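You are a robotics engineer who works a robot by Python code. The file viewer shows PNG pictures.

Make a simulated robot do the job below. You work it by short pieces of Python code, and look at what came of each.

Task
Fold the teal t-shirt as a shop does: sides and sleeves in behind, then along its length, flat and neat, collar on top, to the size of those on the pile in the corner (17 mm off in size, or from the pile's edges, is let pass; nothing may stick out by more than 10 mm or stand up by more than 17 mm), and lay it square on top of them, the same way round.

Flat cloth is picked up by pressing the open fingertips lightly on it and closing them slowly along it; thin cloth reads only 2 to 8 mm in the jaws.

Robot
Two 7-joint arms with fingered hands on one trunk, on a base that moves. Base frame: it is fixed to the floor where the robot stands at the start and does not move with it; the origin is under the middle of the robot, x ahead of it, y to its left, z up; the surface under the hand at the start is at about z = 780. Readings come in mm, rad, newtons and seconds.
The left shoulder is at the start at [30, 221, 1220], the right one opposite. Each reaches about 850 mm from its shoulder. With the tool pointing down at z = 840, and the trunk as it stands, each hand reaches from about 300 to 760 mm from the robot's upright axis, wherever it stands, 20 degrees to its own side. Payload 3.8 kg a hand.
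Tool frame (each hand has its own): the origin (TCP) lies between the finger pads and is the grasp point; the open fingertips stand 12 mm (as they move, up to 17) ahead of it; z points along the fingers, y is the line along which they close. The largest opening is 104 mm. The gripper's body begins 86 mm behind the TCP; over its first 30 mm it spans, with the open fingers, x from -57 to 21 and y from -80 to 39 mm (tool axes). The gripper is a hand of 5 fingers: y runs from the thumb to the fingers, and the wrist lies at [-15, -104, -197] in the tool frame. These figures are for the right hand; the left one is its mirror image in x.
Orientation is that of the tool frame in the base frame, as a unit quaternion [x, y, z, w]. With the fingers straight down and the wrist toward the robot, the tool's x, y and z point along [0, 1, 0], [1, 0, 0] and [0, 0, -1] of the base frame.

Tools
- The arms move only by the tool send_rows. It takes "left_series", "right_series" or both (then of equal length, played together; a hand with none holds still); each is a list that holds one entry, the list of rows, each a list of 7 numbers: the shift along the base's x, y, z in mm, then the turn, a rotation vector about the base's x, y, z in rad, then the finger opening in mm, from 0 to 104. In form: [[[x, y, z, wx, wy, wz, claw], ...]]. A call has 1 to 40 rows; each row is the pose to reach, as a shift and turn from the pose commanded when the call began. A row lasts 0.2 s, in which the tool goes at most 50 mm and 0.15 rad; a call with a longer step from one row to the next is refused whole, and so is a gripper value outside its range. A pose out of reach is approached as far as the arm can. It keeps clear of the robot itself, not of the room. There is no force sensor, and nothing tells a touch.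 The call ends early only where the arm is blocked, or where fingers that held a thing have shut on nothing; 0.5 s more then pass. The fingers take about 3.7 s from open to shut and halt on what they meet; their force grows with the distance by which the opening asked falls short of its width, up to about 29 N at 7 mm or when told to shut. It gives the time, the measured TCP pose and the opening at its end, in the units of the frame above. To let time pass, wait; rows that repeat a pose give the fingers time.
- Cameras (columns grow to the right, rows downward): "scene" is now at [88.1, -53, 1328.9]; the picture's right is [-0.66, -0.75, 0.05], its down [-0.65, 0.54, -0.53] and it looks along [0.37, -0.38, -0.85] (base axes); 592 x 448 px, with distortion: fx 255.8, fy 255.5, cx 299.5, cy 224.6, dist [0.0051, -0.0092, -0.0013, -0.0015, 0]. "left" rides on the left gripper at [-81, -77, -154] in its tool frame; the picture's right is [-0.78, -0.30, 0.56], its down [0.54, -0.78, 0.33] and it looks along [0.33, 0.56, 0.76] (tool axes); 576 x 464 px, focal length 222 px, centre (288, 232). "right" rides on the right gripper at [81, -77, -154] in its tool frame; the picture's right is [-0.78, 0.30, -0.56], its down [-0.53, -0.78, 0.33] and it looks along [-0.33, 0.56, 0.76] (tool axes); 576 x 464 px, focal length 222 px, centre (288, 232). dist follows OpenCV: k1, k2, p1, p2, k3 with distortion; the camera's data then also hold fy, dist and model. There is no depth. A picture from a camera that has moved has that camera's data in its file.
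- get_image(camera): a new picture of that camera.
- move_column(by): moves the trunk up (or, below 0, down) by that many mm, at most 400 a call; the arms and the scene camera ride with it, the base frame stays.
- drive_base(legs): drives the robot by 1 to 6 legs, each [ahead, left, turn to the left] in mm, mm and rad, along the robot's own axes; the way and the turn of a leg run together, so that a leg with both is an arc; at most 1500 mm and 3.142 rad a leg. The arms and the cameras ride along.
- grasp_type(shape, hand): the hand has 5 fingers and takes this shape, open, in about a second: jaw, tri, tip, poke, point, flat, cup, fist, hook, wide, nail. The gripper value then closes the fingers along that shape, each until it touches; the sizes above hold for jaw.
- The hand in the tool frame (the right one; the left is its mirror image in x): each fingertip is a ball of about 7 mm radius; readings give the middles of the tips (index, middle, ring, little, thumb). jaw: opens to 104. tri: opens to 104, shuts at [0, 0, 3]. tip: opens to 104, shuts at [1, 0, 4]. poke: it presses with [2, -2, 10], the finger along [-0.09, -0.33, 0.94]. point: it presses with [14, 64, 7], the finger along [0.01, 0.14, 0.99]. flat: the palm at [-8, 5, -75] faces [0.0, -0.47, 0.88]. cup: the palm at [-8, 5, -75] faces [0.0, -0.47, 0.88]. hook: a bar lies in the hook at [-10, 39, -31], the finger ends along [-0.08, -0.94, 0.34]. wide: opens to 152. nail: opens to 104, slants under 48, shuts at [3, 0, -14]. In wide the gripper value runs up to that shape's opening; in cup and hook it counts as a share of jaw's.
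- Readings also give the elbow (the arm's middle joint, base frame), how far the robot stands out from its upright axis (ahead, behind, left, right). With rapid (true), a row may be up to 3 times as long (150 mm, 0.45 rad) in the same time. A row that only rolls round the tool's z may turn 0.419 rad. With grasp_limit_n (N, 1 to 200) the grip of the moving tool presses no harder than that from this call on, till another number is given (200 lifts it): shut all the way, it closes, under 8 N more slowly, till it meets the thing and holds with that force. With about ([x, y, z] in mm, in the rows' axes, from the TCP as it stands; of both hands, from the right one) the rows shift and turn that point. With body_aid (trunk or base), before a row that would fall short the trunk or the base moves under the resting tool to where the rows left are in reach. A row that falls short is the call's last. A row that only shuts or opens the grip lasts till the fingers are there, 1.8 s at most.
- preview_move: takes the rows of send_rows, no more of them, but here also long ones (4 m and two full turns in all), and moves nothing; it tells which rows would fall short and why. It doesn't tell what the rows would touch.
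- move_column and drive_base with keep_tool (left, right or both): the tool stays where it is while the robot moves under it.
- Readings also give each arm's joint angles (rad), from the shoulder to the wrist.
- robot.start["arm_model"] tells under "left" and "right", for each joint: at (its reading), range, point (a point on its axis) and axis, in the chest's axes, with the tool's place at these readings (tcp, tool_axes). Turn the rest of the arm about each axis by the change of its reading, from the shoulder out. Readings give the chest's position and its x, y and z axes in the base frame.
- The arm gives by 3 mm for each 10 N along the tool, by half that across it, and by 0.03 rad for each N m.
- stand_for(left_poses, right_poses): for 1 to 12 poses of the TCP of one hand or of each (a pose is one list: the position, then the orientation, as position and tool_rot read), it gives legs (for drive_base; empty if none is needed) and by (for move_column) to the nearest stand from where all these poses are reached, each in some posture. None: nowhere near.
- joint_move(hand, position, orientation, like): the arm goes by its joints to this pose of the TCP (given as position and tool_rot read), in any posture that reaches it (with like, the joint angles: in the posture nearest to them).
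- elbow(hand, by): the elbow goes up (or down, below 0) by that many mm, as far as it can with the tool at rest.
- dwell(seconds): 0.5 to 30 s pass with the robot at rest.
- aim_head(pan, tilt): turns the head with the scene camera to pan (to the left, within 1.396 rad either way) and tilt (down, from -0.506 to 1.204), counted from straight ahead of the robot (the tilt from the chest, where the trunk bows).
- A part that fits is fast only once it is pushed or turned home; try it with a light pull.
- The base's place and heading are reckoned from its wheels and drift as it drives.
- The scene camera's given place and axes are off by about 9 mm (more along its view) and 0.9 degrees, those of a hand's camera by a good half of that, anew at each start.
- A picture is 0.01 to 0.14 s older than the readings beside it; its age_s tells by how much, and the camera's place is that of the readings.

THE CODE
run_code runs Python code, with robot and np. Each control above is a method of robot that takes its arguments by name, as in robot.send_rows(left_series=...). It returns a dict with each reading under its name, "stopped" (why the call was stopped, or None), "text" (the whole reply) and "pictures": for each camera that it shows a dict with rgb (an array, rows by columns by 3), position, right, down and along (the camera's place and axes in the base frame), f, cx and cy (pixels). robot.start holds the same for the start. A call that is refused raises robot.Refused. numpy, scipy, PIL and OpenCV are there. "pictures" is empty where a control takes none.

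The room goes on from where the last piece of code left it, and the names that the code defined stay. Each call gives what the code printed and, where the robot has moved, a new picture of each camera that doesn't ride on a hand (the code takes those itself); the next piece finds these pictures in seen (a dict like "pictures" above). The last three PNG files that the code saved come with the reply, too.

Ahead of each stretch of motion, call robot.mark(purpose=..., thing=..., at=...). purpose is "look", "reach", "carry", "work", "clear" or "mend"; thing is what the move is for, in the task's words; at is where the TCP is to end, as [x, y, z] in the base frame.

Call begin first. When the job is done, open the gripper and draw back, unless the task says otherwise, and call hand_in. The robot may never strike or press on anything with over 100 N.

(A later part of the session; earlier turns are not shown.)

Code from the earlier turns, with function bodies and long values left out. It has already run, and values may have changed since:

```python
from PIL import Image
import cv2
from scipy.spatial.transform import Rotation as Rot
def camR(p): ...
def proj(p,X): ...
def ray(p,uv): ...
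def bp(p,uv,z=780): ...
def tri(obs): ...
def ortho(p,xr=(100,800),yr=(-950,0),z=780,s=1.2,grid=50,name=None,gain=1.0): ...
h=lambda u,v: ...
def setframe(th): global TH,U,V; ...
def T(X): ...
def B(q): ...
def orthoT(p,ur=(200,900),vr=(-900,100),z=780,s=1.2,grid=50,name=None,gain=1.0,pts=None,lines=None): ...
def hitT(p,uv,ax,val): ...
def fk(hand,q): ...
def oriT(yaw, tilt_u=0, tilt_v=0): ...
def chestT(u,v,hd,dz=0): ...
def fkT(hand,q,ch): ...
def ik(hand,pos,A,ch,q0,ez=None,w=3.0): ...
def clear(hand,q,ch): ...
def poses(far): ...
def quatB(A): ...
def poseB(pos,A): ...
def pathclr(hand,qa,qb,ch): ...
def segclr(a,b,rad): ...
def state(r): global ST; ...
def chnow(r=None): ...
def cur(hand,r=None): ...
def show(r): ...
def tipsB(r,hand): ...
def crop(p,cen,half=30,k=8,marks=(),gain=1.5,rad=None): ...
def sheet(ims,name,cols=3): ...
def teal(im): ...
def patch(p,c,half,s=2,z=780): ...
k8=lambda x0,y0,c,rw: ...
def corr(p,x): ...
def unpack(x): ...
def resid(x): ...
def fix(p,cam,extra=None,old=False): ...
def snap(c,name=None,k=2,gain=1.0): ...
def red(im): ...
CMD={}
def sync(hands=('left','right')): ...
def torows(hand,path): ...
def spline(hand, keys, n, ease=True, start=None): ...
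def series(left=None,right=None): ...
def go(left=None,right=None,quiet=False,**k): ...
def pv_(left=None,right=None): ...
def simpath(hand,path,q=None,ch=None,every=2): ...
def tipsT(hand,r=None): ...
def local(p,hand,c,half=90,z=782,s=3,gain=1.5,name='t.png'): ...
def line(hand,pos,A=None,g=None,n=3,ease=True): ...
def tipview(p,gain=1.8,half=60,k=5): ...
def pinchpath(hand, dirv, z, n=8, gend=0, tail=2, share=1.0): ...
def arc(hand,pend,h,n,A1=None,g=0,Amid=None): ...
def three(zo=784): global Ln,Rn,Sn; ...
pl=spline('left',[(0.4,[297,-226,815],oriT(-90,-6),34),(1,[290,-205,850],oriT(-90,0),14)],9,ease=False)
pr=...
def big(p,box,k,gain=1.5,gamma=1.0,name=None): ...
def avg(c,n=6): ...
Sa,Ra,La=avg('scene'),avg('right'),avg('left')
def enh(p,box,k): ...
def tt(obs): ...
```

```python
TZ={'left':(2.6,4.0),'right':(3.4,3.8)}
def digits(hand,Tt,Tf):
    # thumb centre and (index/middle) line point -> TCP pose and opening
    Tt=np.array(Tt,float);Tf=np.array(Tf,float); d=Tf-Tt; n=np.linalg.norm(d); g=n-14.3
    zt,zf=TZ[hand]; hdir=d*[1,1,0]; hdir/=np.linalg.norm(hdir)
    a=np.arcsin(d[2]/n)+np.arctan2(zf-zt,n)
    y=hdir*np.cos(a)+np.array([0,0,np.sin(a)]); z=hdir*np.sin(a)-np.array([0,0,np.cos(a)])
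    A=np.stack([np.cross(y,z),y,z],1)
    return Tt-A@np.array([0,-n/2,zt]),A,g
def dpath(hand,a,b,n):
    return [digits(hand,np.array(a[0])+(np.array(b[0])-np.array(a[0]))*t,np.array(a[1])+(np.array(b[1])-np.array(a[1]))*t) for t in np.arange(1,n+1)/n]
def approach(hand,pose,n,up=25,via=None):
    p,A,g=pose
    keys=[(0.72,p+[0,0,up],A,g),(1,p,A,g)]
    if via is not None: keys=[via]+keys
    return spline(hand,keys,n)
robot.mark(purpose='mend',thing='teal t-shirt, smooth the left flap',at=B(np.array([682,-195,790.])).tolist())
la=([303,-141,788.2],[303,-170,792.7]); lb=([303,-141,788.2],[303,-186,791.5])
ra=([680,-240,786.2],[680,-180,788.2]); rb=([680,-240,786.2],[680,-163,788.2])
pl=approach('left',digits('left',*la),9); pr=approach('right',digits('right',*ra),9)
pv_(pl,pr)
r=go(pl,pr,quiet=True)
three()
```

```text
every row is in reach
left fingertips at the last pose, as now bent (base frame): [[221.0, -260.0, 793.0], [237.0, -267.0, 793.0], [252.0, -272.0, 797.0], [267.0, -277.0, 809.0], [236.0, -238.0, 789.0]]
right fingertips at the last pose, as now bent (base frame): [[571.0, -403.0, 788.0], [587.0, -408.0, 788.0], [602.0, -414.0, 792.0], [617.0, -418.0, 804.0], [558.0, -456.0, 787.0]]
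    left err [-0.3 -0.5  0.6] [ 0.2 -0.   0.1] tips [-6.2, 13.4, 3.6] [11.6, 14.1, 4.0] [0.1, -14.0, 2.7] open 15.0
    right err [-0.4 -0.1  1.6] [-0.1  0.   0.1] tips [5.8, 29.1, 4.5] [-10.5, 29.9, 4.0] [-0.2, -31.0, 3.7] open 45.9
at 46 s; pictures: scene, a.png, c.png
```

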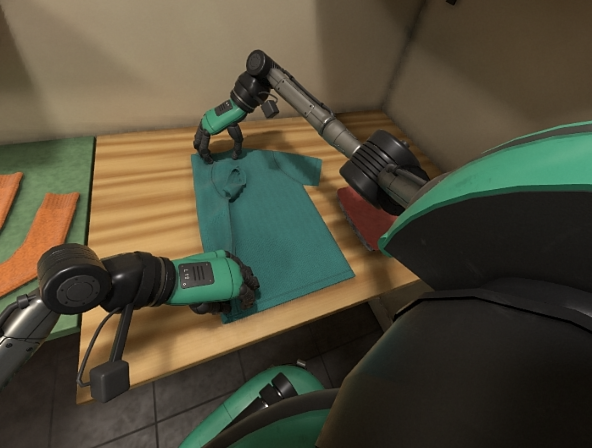

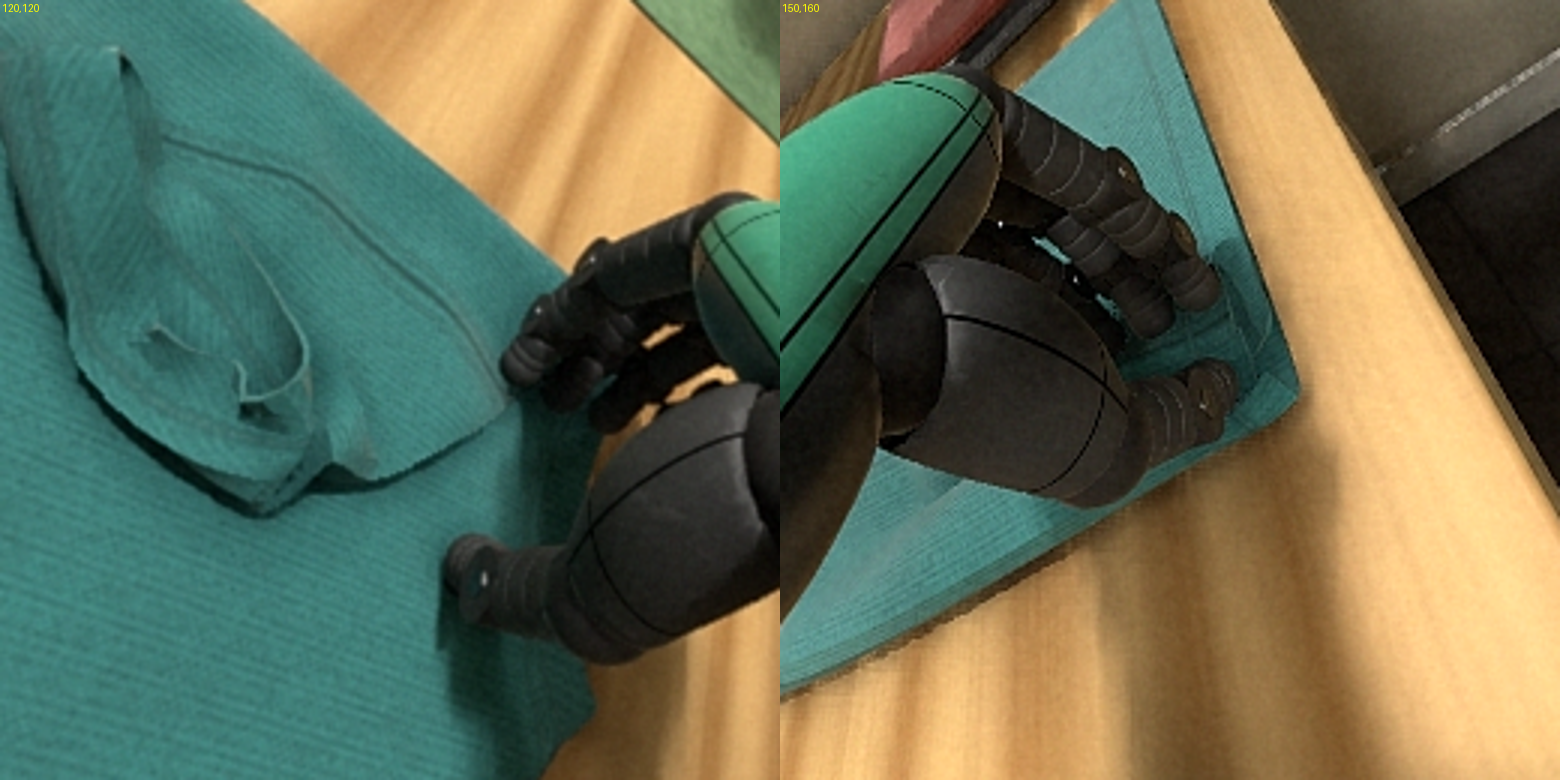

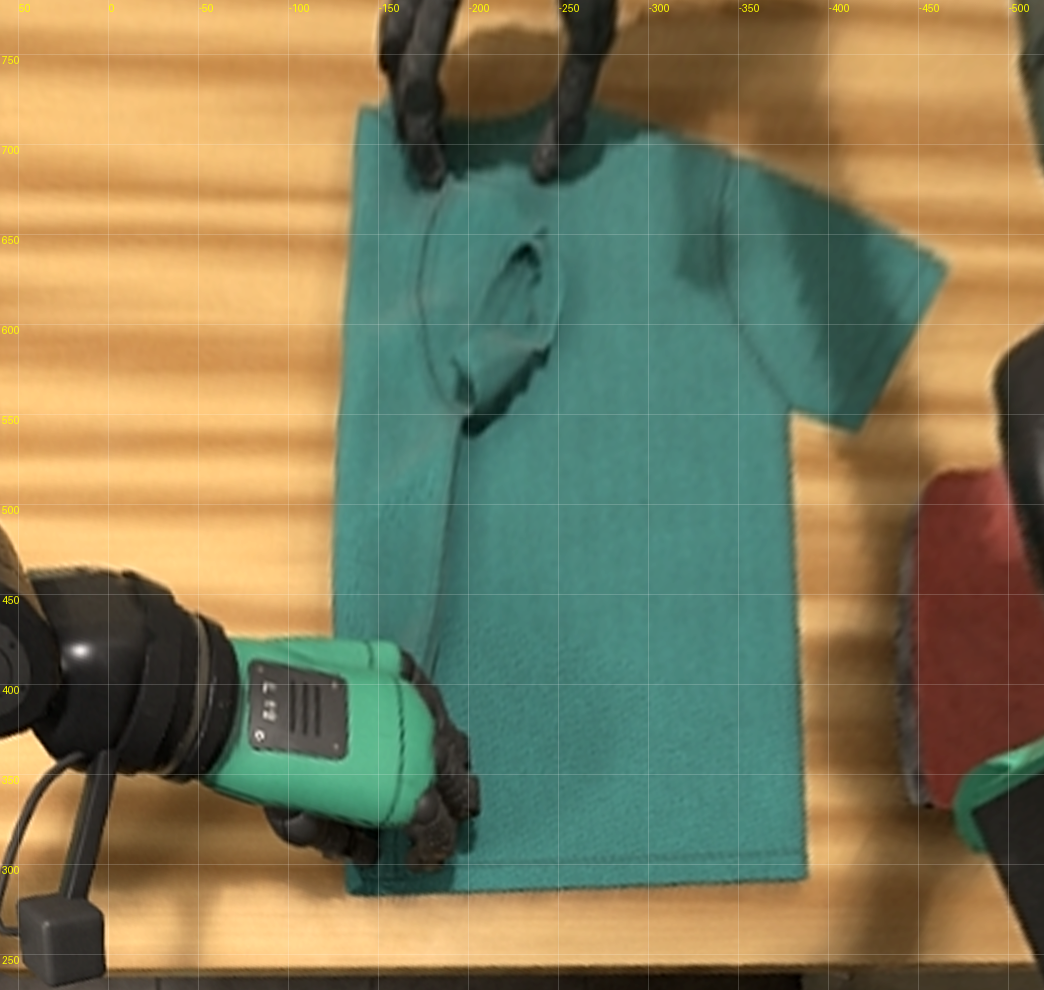

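```python
la=([303,-141,786.8],[303,-170,789.6]); lb=([303,-141,786.8],[303,-186,788.8])
ra=([680,-240,786.0],[680,-180,787.2]); rb=([680,-240,786.0],[680,-163,787.2])
pl=[digits('left',*la)]+dpath('left',la,lb,4); pr=[digits('right',*ra)]+dpath('right',ra,rb,4)
r=go(pl,pr,quiet=True)
three(); print(tipsT('left').round(1),tipsT('right').round(1))
```

```text
left err [-0.6  0.3  2. ] [ 0.1 -0.   0.1] tips [-5.9, 21.8, 4.0] [10.8, 21.1, 4.0] [0.6, -23.6, 2.0] open 33.0
    right err [ 0.  -0.5  1.6] [ 0.2 -0.2  0.1] tips [6.0, 40.8, 4.1] [-11.5, 37.4, 4.0] [-0.5, -39.5, 2.8] open 64.3
[[ 296.5 -185.   790.7]
 [ 313.2 -184.3  790.7]
 [ 329.6 -183.3  793.5]
 [ 345.9 -184.1  806.6]
 [ 303.  -139.6  789.4]] [[ 674.  -161.2  788.7]
 [ 691.5 -164.6  788.8]
 [ 707.2 -164.4  793. ]
 [ 722.7 -163.3  804.8]
 [ 680.6 -241.5  788. ]]
at 48 s; pictures: scene, a.png, c.png
```

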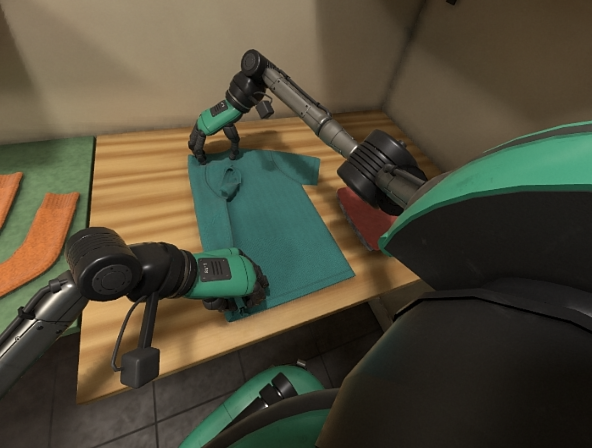

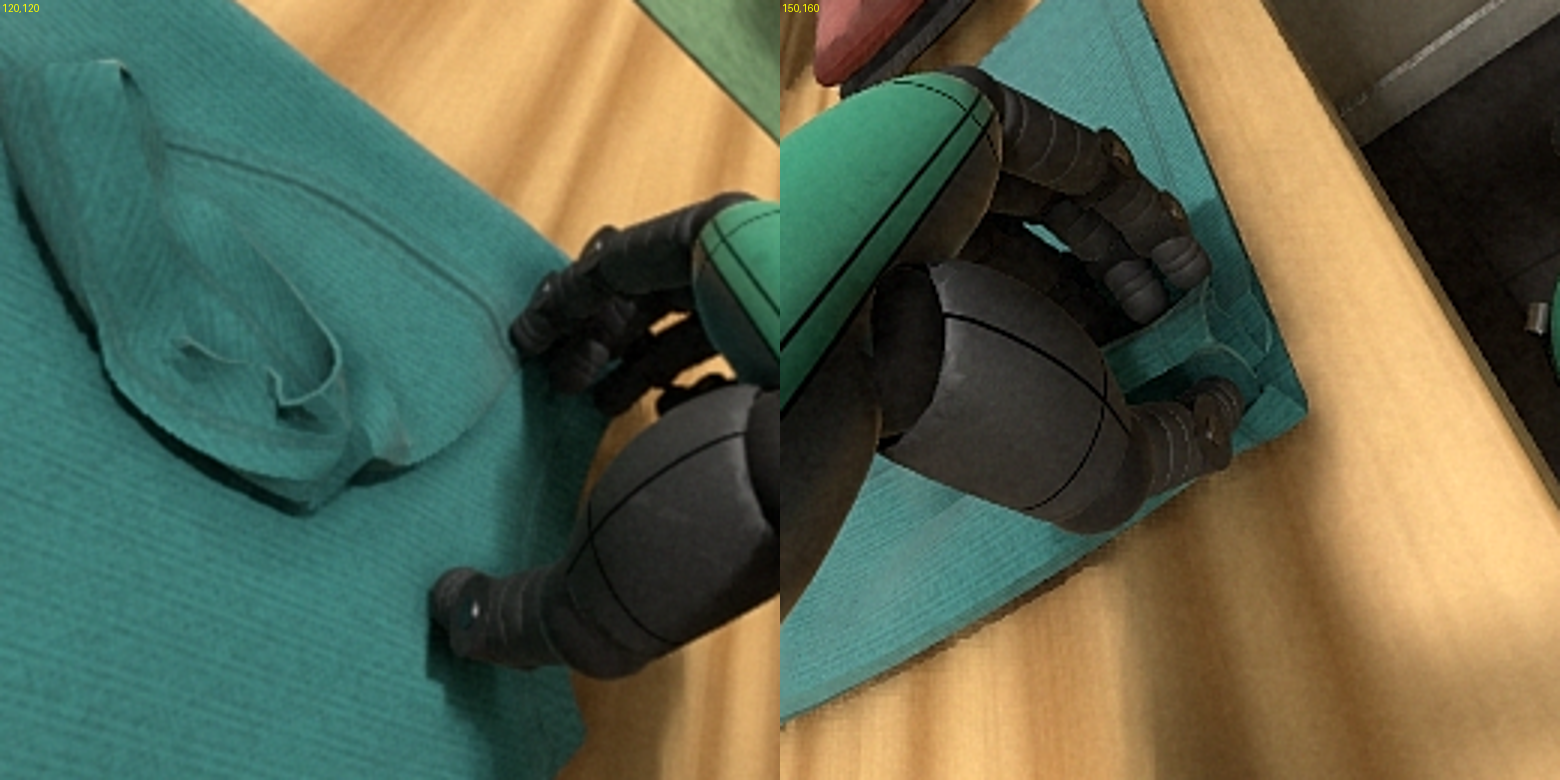

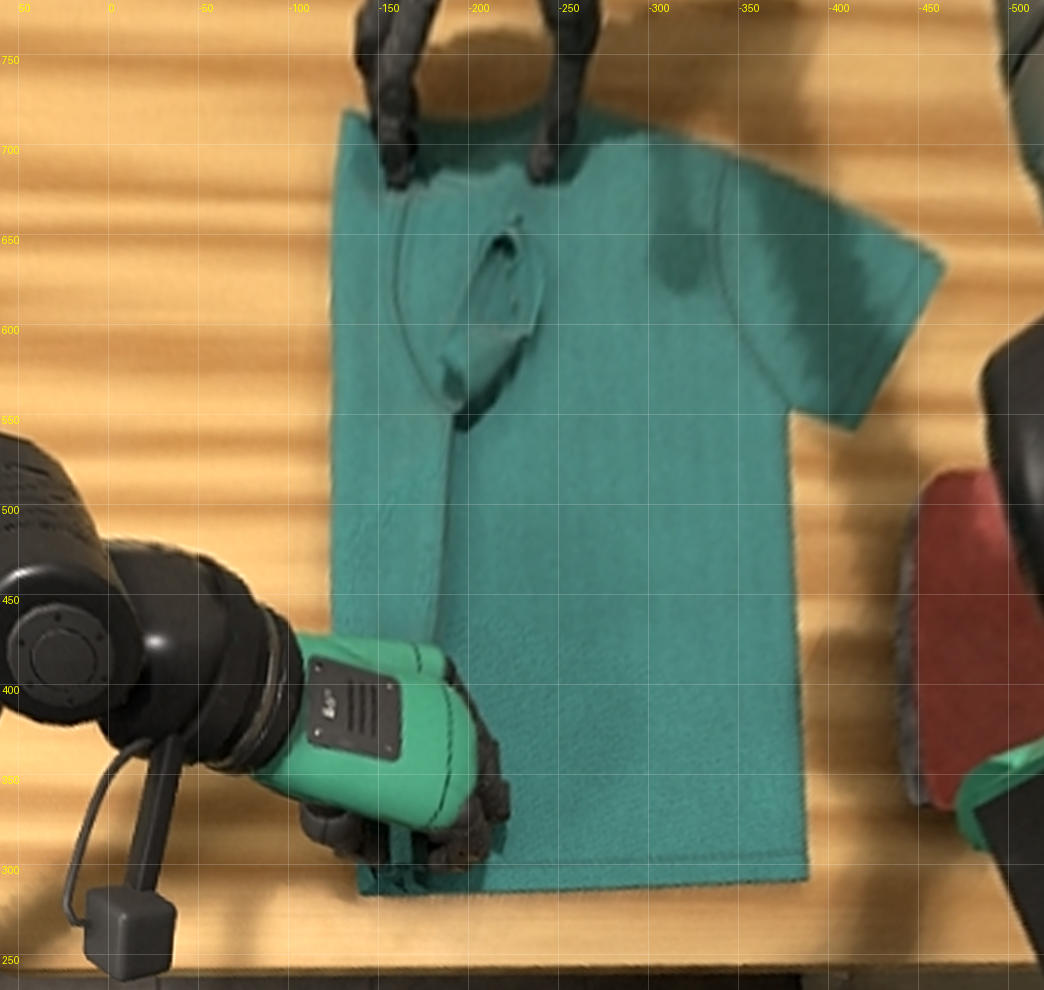

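```python
la=([303,-140,785.2],[303,-186,788.2]); lb=([303,-137,785.2],[303,-204,787.2])
ra=rb; rb=([680,-240,786.0],[680,-145,787.4])
pl=[digits('left',*la)]+dpath('left',la,lb,5); pr=dpath('right',ra,rb,6)
r=go(pl,pr,quiet=True)
three(); print(tipsT('left').round(1),tipsT('right').round(1))
```

```text
left err [ 0.2 -0.7  2.9] [ 0.  -0.  -0.1] tips [-6.0, 32.9, 4.2] [11.4, 34.0, 3.4] [-0.1, -40.6, 2.9] open 56.5
    right err [-0.5  0.2  0.8] [-0.  -0.   0.1] tips [6.1, 53.5, 3.2] [-10.3, 50.1, 3.3] [0.1, -54.5, 3.6] open 87.8
[[ 297.1 -204.1  789.9]
 [ 314.5 -205.2  790.7]
 [ 330.1 -205.1  794.4]
 [ 345.4 -206.1  806.6]
 [ 303.1 -130.6  787.4]] [[ 673.3 -138.9  788.9]
 [ 689.7 -142.2  788.7]
 [ 707.9 -144.8  791. ]
 [ 723.6 -144.8  807.6]
 [ 679.5 -246.8  786.5]]
at 50 s; pictures: scene, a.png, c.png
```

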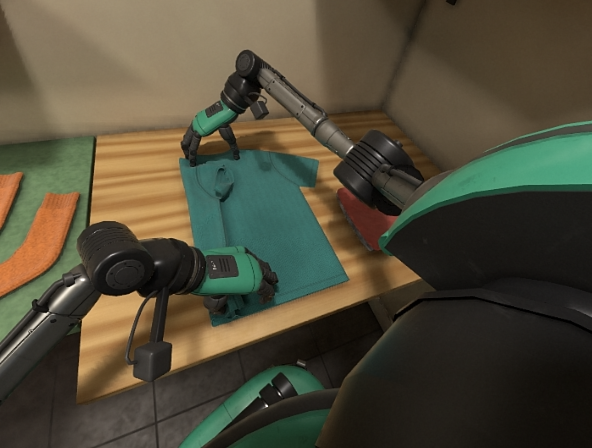

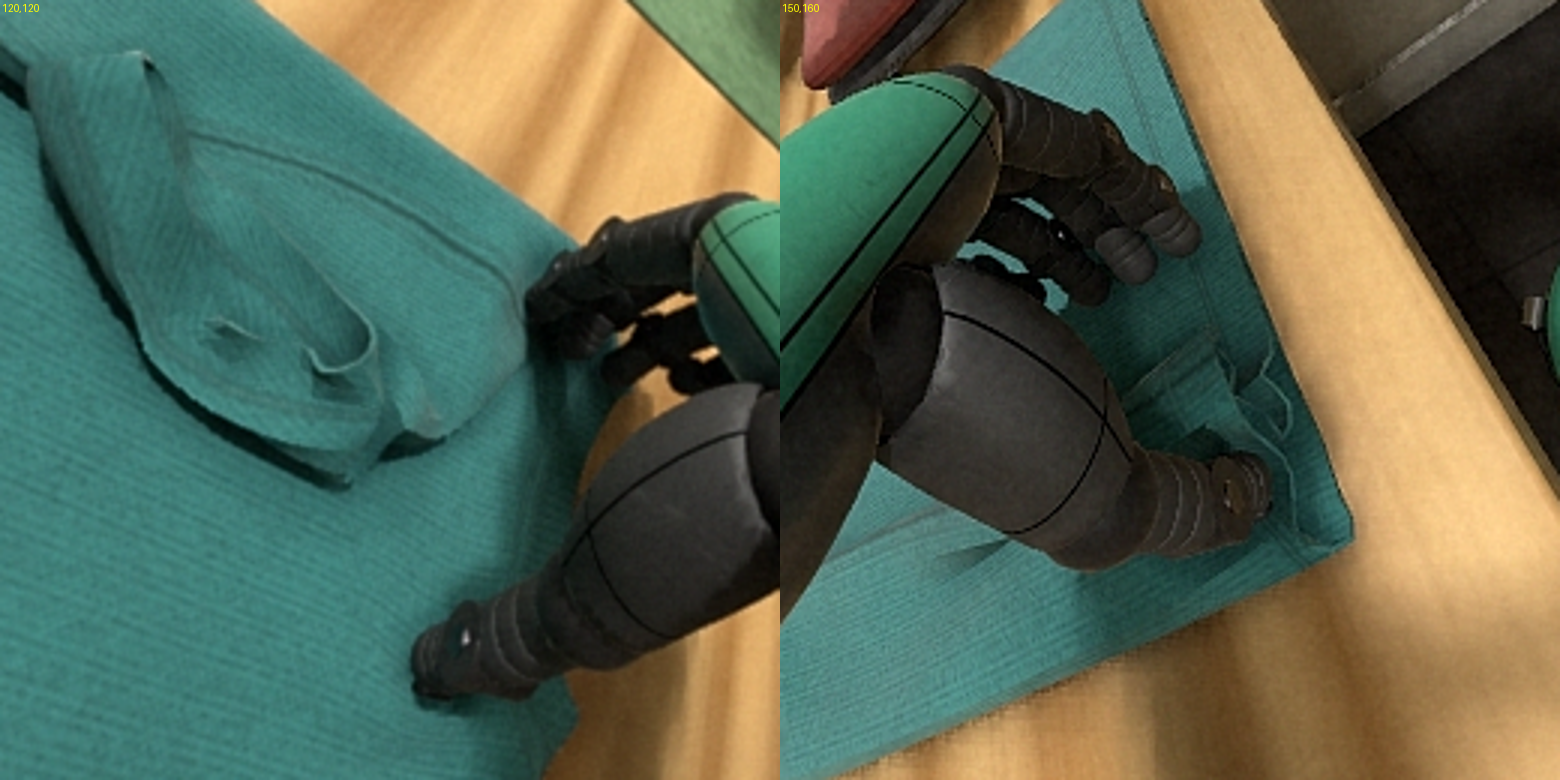

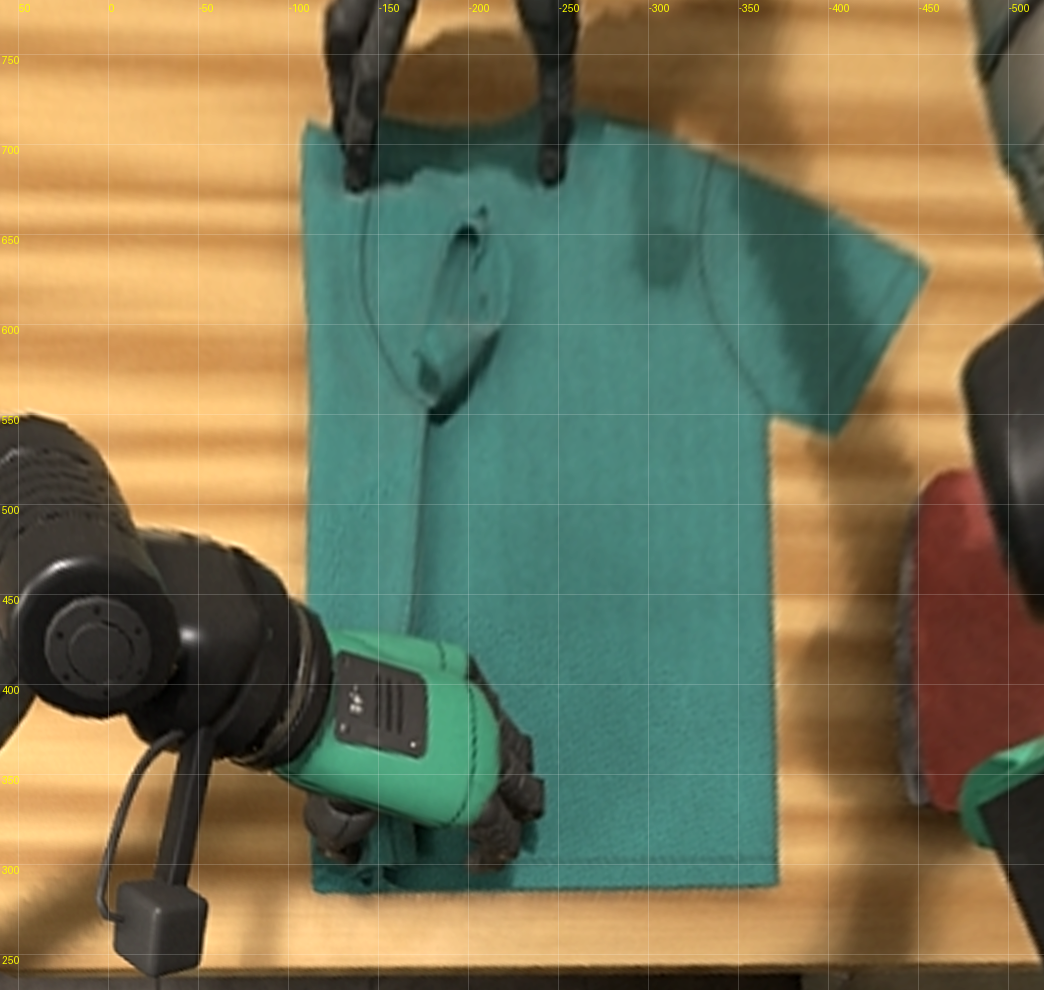

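```python
def ori(yaw,pitch=0,roll=0):
    # yaw about z, then pitch forward about the tool's x (tips lead along y), roll about tool y
    A=oriT(yaw); return A@Rot.from_euler('x',-pitch,degrees=True).as_matrix()@Rot.from_euler('y',roll,degrees=True).as_matrix()
print(ori(0,25).round(2))
Apin=ori(-42,25)
p0,A0,g0=CMD['left']; p1,A1,g1=CMD['right']
pl=spline('left',[(0.22,p0+[2,0,38],A0,50),(0.7,[520,-115,845],ori(-52,18),20),(1,[604,-120,822],Apin,14)],14)
rs=digits('right',[603,-256,823],[603,-173,817])
pr=spline('right',[(0.25,p1+[-3,-3,40],A1,g1),(0.7,rs[0]+[8,-4,16],rs[1],rs[2]),(1,rs[0],rs[1],rs[2])],14)
pv_(pl,pr); simpath('left',pl,every=4); simpath('right',pr,every=4)
r=go(pl[:4],pr[:4],quiet=True)
three()
```

```text
[[ 0.    0.91  0.42]
 [ 1.    0.    0.  ]
 [ 0.    0.42 -0.91]]
every row is in reach
left fingertips at the last pose, as now bent (base frame): [[530.0, -338.0, 826.0], [545.0, -331.0, 827.0], [556.0, -318.0, 828.0], [569.0, -308.0, 840.0], [519.0, -305.0, 813.0]]
right fingertips at the last pose, as now bent (base frame): [[494.0, -390.0, 819.0], [510.0, -394.0, 819.0], [524.0, -404.0, 823.0], [539.0, -406.0, 834.0], [487.0, -424.0, 823.0]]
3 [ 0.88  0.26 -1.12  2.04  1.13 -1.37 -0.45] 0.0 elbow [147. 202. 899.] wrist [ 317.  -53. 1019.] clr 353
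7 [ 0.89  0.24 -0.92  1.75  1.04 -1.11 -0.38] 0.0 elbow [155. 201. 904.] wrist [ 406.   15. 1009.] clr 388
11 [ 0.92  0.08 -0.86  1.4   0.92 -0.84 -0.36] 0.0 elbow [181. 161. 910.] wrist [470.  16. 975.] clr 406
3 [ 1.09  0.64 -0.52  1.05  1.42 -1.49 -1.14] 0.0 elbow [ 383. -409.  983.] wrist [ 692. -304. 1025.] clr 106
7 [ 0.91  0.8  -0.47  1.41  1.44 -1.5  -0.96] 0.0 elbow [ 353. -460.  972.] wrist [ 638. -310. 1041.] clr 104
11 [ 0.84  0.84 -0.47  1.51  1.44 -1.48 -0.92] 0.0 elbow [ 342. -473.  968.] wrist [ 619. -308. 1035.] clr 105
    left err [-0.3 -0.3  0.5] [-0.   0.3 -0.3] tips [-6.2, 30.9, 4.2] [11.4, 30.8, 3.6] [-0.3, -32.4, 3.3] open 46.9
    right err [-0.2 -0.3 -0.2] [-0.1  0.1  0.1] tips [6.2, 38.3, 3.5] [-11.0, 38.3, 4.5] [-0.1, -39.2, 2.7] open 58.0
at 53 s; pictures: scene, a.png, c.png
```

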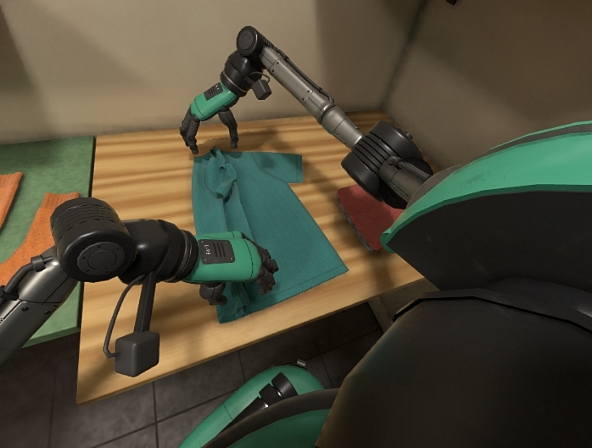

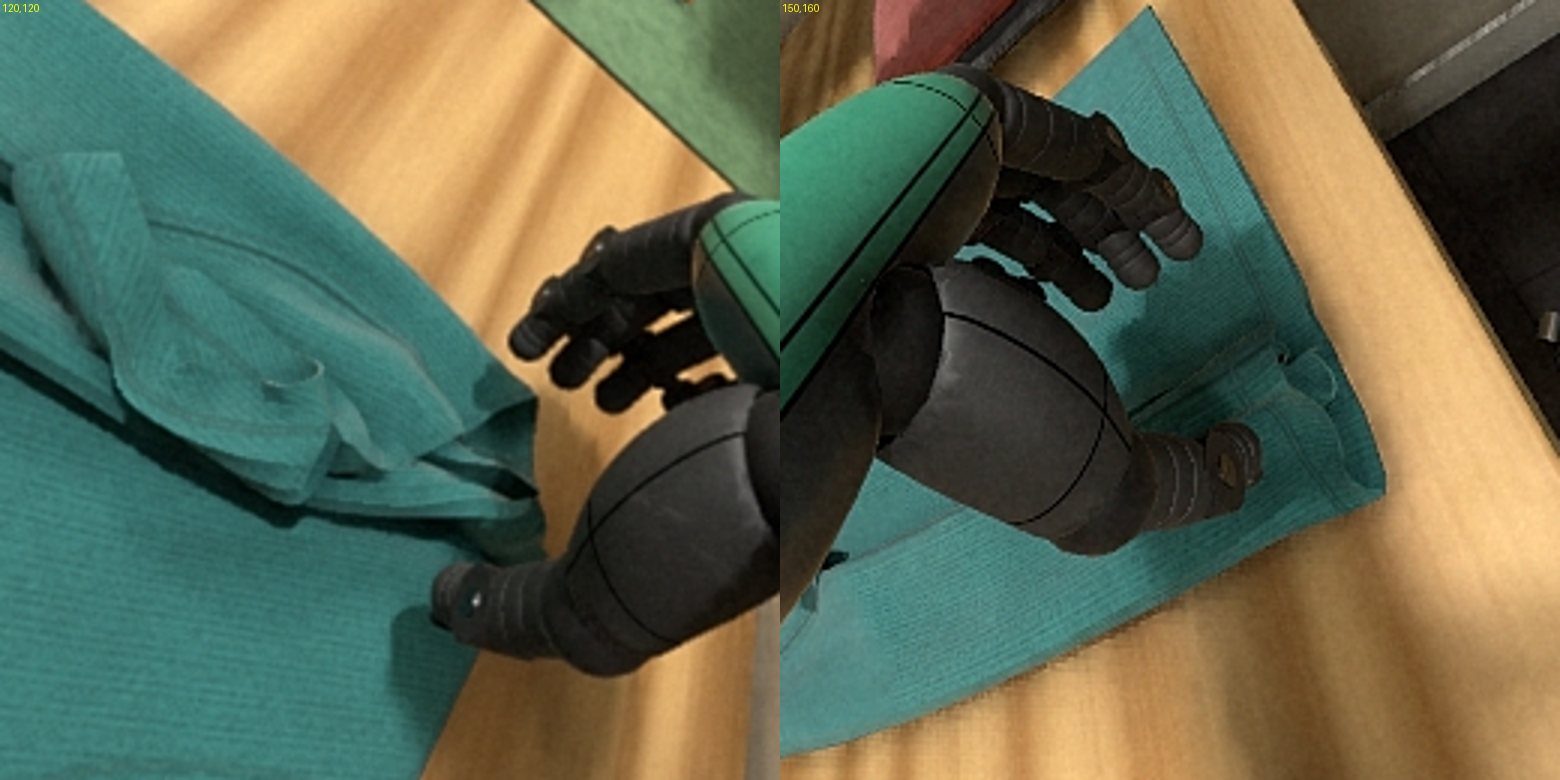

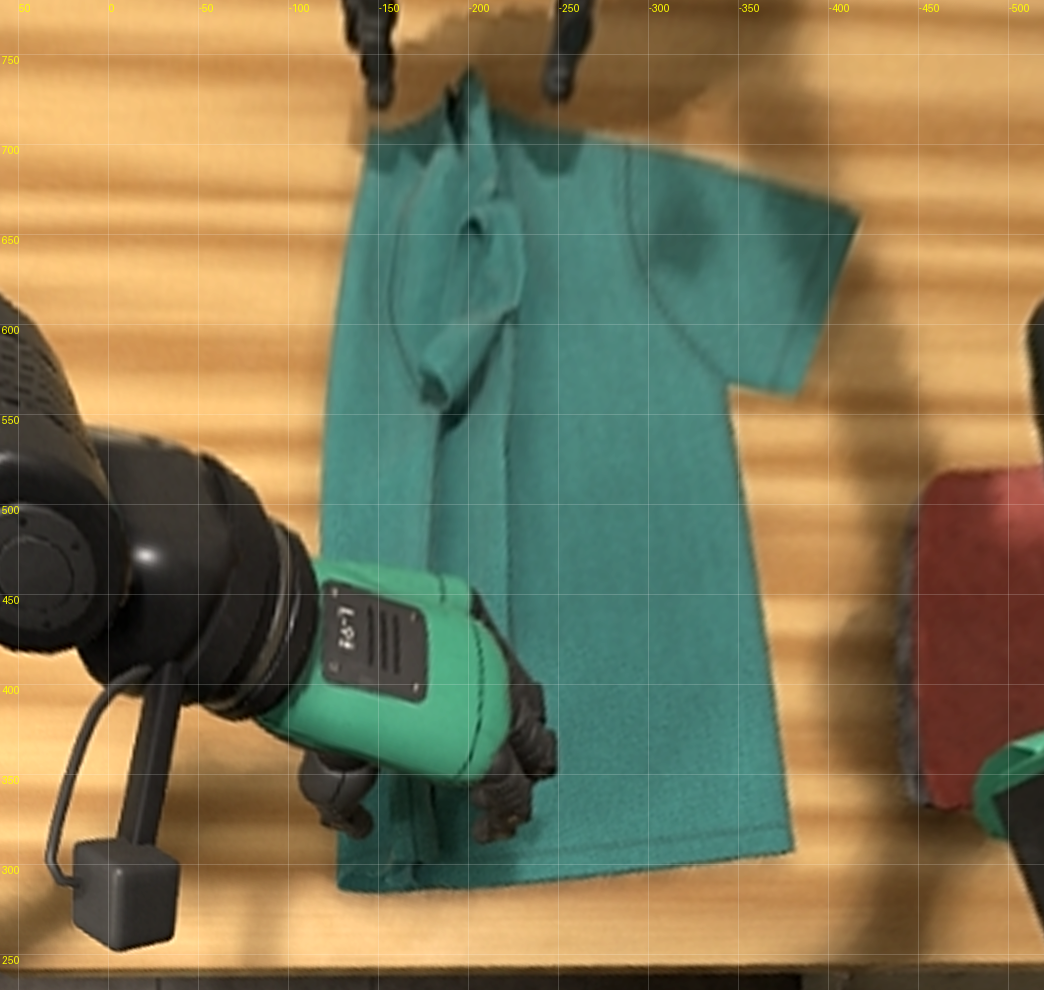

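```python
robot.mark(purpose='mend',thing='teal t-shirt, draw the ridge flat',at=B(np.array([672,-325,790.])).tolist())
p0,A0,g0=CMD['left']; p1,A1,g1=CMD['right']
print(p0,p1)
pl=spline('left',[(0.35,[440,-150,850],ori(-62,12),22),(0.78,[625,-143,835],Apin,0),(1,[640,-146,789],Apin,0)],15)
pr=spline('right',[(0.25,[676,-225,852],oriT(88),45),(0.78,[675,-275,832],oriT(80),0),(1,[675,-278,790],oriT(80),0)],15)
pv_(pl,pr)
r=go(pl,pr,quiet=True)
three(); print(tipsT('left').round(1),tipsT('right').round(1))
```

```text
[ 306.30501602 -170.00241344  828.91378105] [ 677.16323742 -195.42116589  829.93423926]
every row is in reach
left fingertips at the last pose, as now bent (base frame): [[560.0, -385.0, 799.0], [575.0, -377.0, 799.0], [588.0, -368.0, 802.0], [601.0, -359.0, 815.0], [538.0, -332.0, 773.0]]
right fingertips at the last pose, as now bent (base frame): [[557.0, -450.0, 786.0], [571.0, -459.0, 786.0], [585.0, -468.0, 789.0], [599.0, -474.0, 804.0], [516.0, -532.0, 787.0]]
    left err [-0.5 -0.5  1.8] [ 0.  -0.  -0.3] tips [-6.5, 4.2, 4.1] [11.2, 1.4, 2.9] [0.8, -0.3, 0.9] open 0.0
    right err [-0.2  0.   1.5] [0.2 0.  0.1] tips [6.0, 3.7, 3.8] [-10.9, 1.1, 3.1] [0.5, -4.5, 2.1] open 0.0
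[[ 639.2 -155.1  788.9]
 [ 648.9 -139.9  788.8]
 [ 658.2 -126.9  789.9]
 [ 665.4 -113.4  802.6]
 [ 640.1 -146.   789.9]] [[ 669.5 -273.3  787.7]
 [ 685.7 -278.8  788.4]
 [ 703.3 -281.3  790. ]
 [ 716.9 -281.4  803.4]
 [ 673.5 -282.3  789.4]]
at 57 s; pictures: scene, a.png, c.png
```

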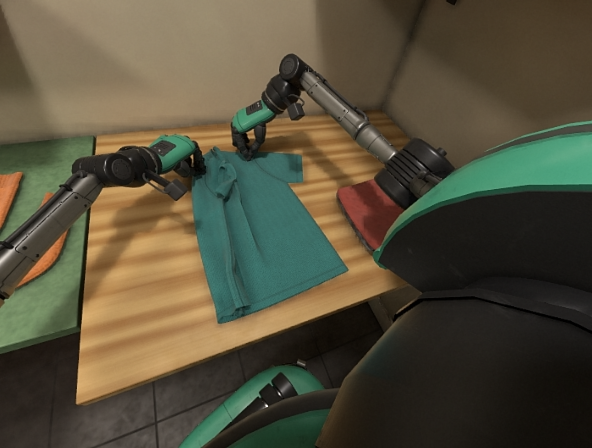

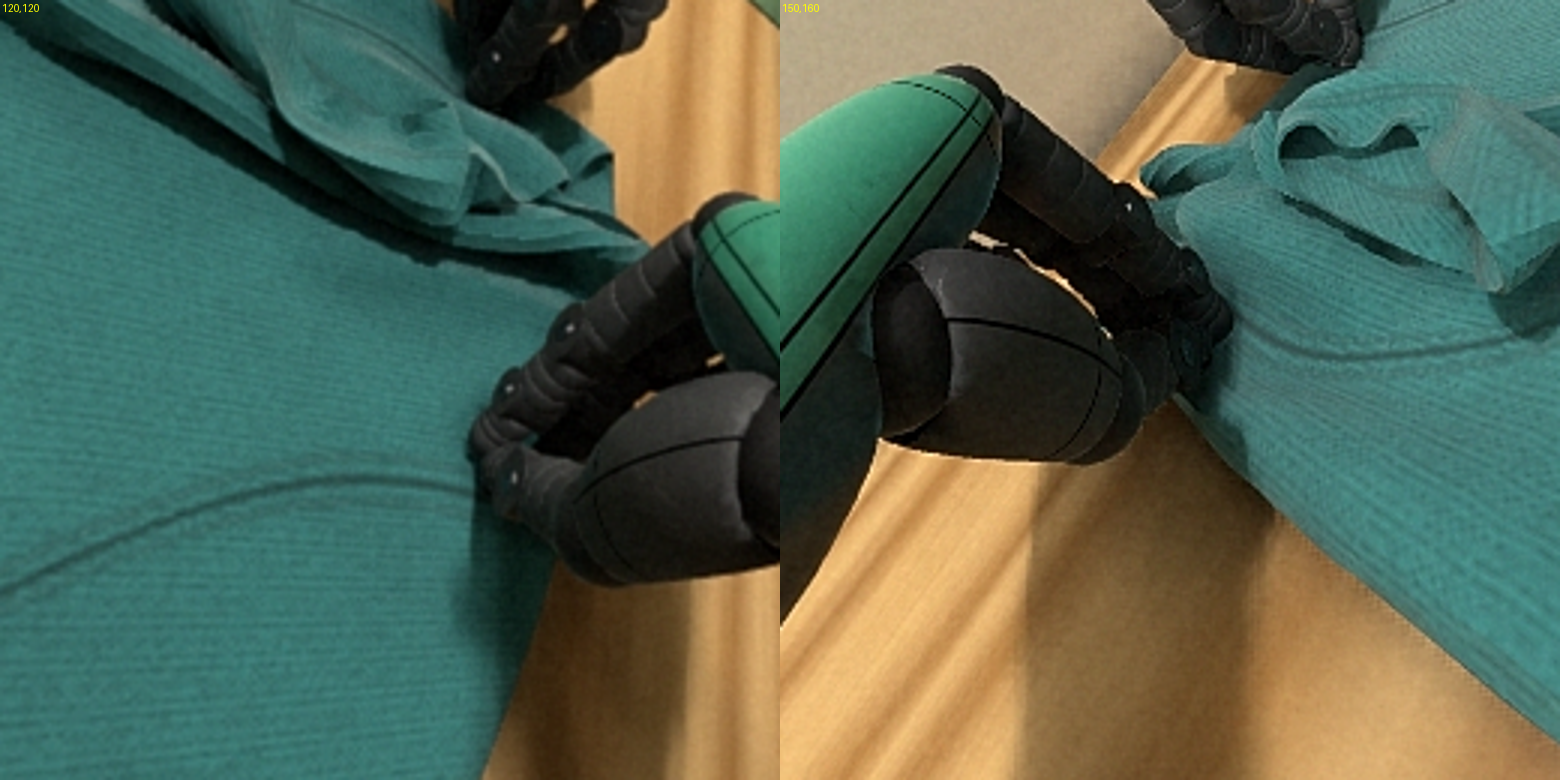

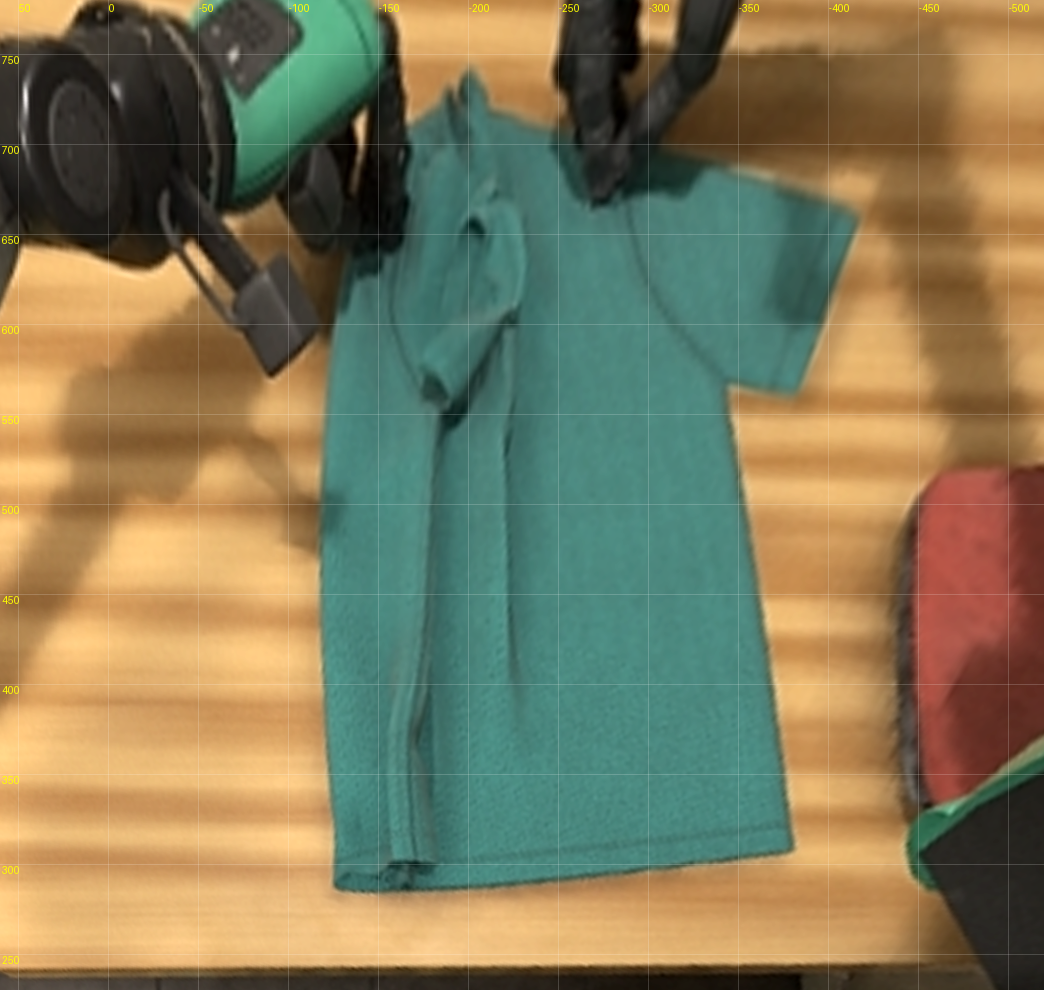

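```python
pl=line('left',[641,-118,788],n=9); pr=line('right',[670,-332,790.3],n=9)
r=go(pl,pr,quiet=True)
three(); print(tipsT('left').round(1),tipsT('right').round(1))
```

```text
left err [-0.3 -0.4  1.5] [-0.   0.1 -0.3] tips [-7.0, 3.7, 5.5] [9.2, 1.1, 2.4] [0.8, 0.2, 0.3] open 0.0
    right err [-0.   0.8  1.4] [ 0.2 -0.1  0.1] tips [7.5, 3.1, 4.3] [-13.1, 0.5, 2.3] [-1.6, 2.3, 0.1] open 0.0
[[ 640.2 -127.4  786.1]
 [ 648.4 -112.9  787.8]
 [ 659.4  -98.8  788.5]
 [ 666.7  -85.3  801.2]
 [ 641.5 -118.   789.3]] [[ 663.1 -326.9  787.4]
 [ 683.  -333.   789.4]
 [ 697.6 -336.3  791.9]
 [ 713.2 -336.3  803.6]
 [ 672.  -329.2  791.6]]
at 59 s; pictures: scene, a.png, c.png
```

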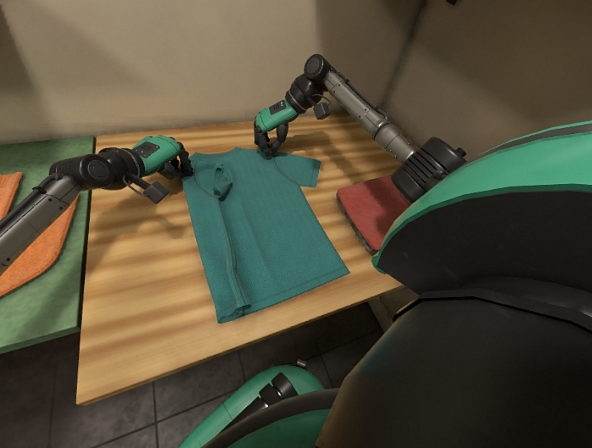

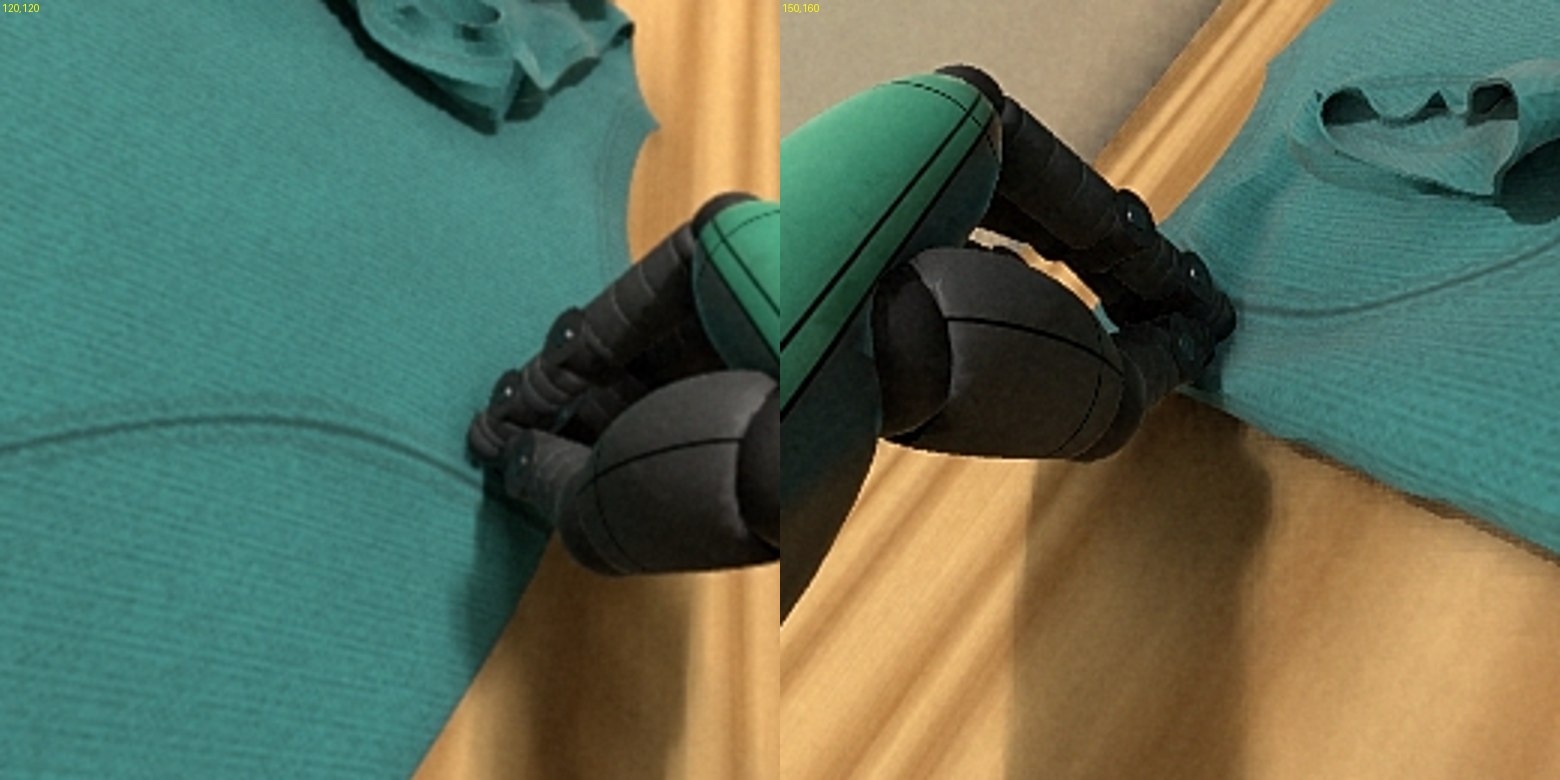

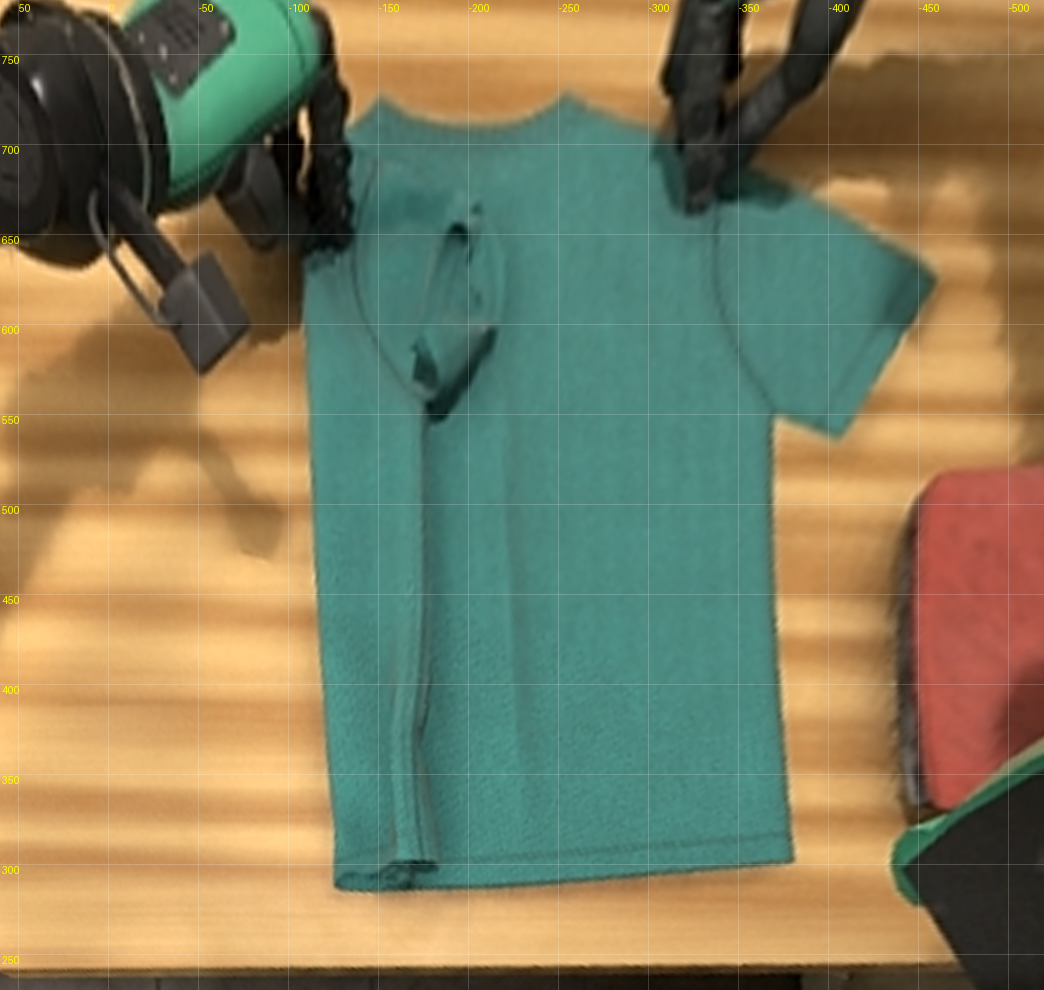

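```python
La=avg('left',8); Ra=avg('right',8); Sa=avg('scene',8)
enh(La,(310,160,470,270),8).save('a.png'); enh(Ra,(200,70,350,180),8).save('b.png')
sheet([local(La,'left',(610,-190),half=75,z=795,s=4,gain=1.9),local(Ra,None,(610,-190),half=75,z=795,s=4,gain=1.9),local(Sa,None,(610,-190),half=75,z=795,s=4,gain=1.9)],'c.png',3)
print(T(La['position']),T(Ra['position']))
```

```text
[489.95827141 -89.22091805 893.34727727] [ 576.57651915 -393.36946209  942.74097683]
at 59 s; pictures: a.png, b.png, c.png
```

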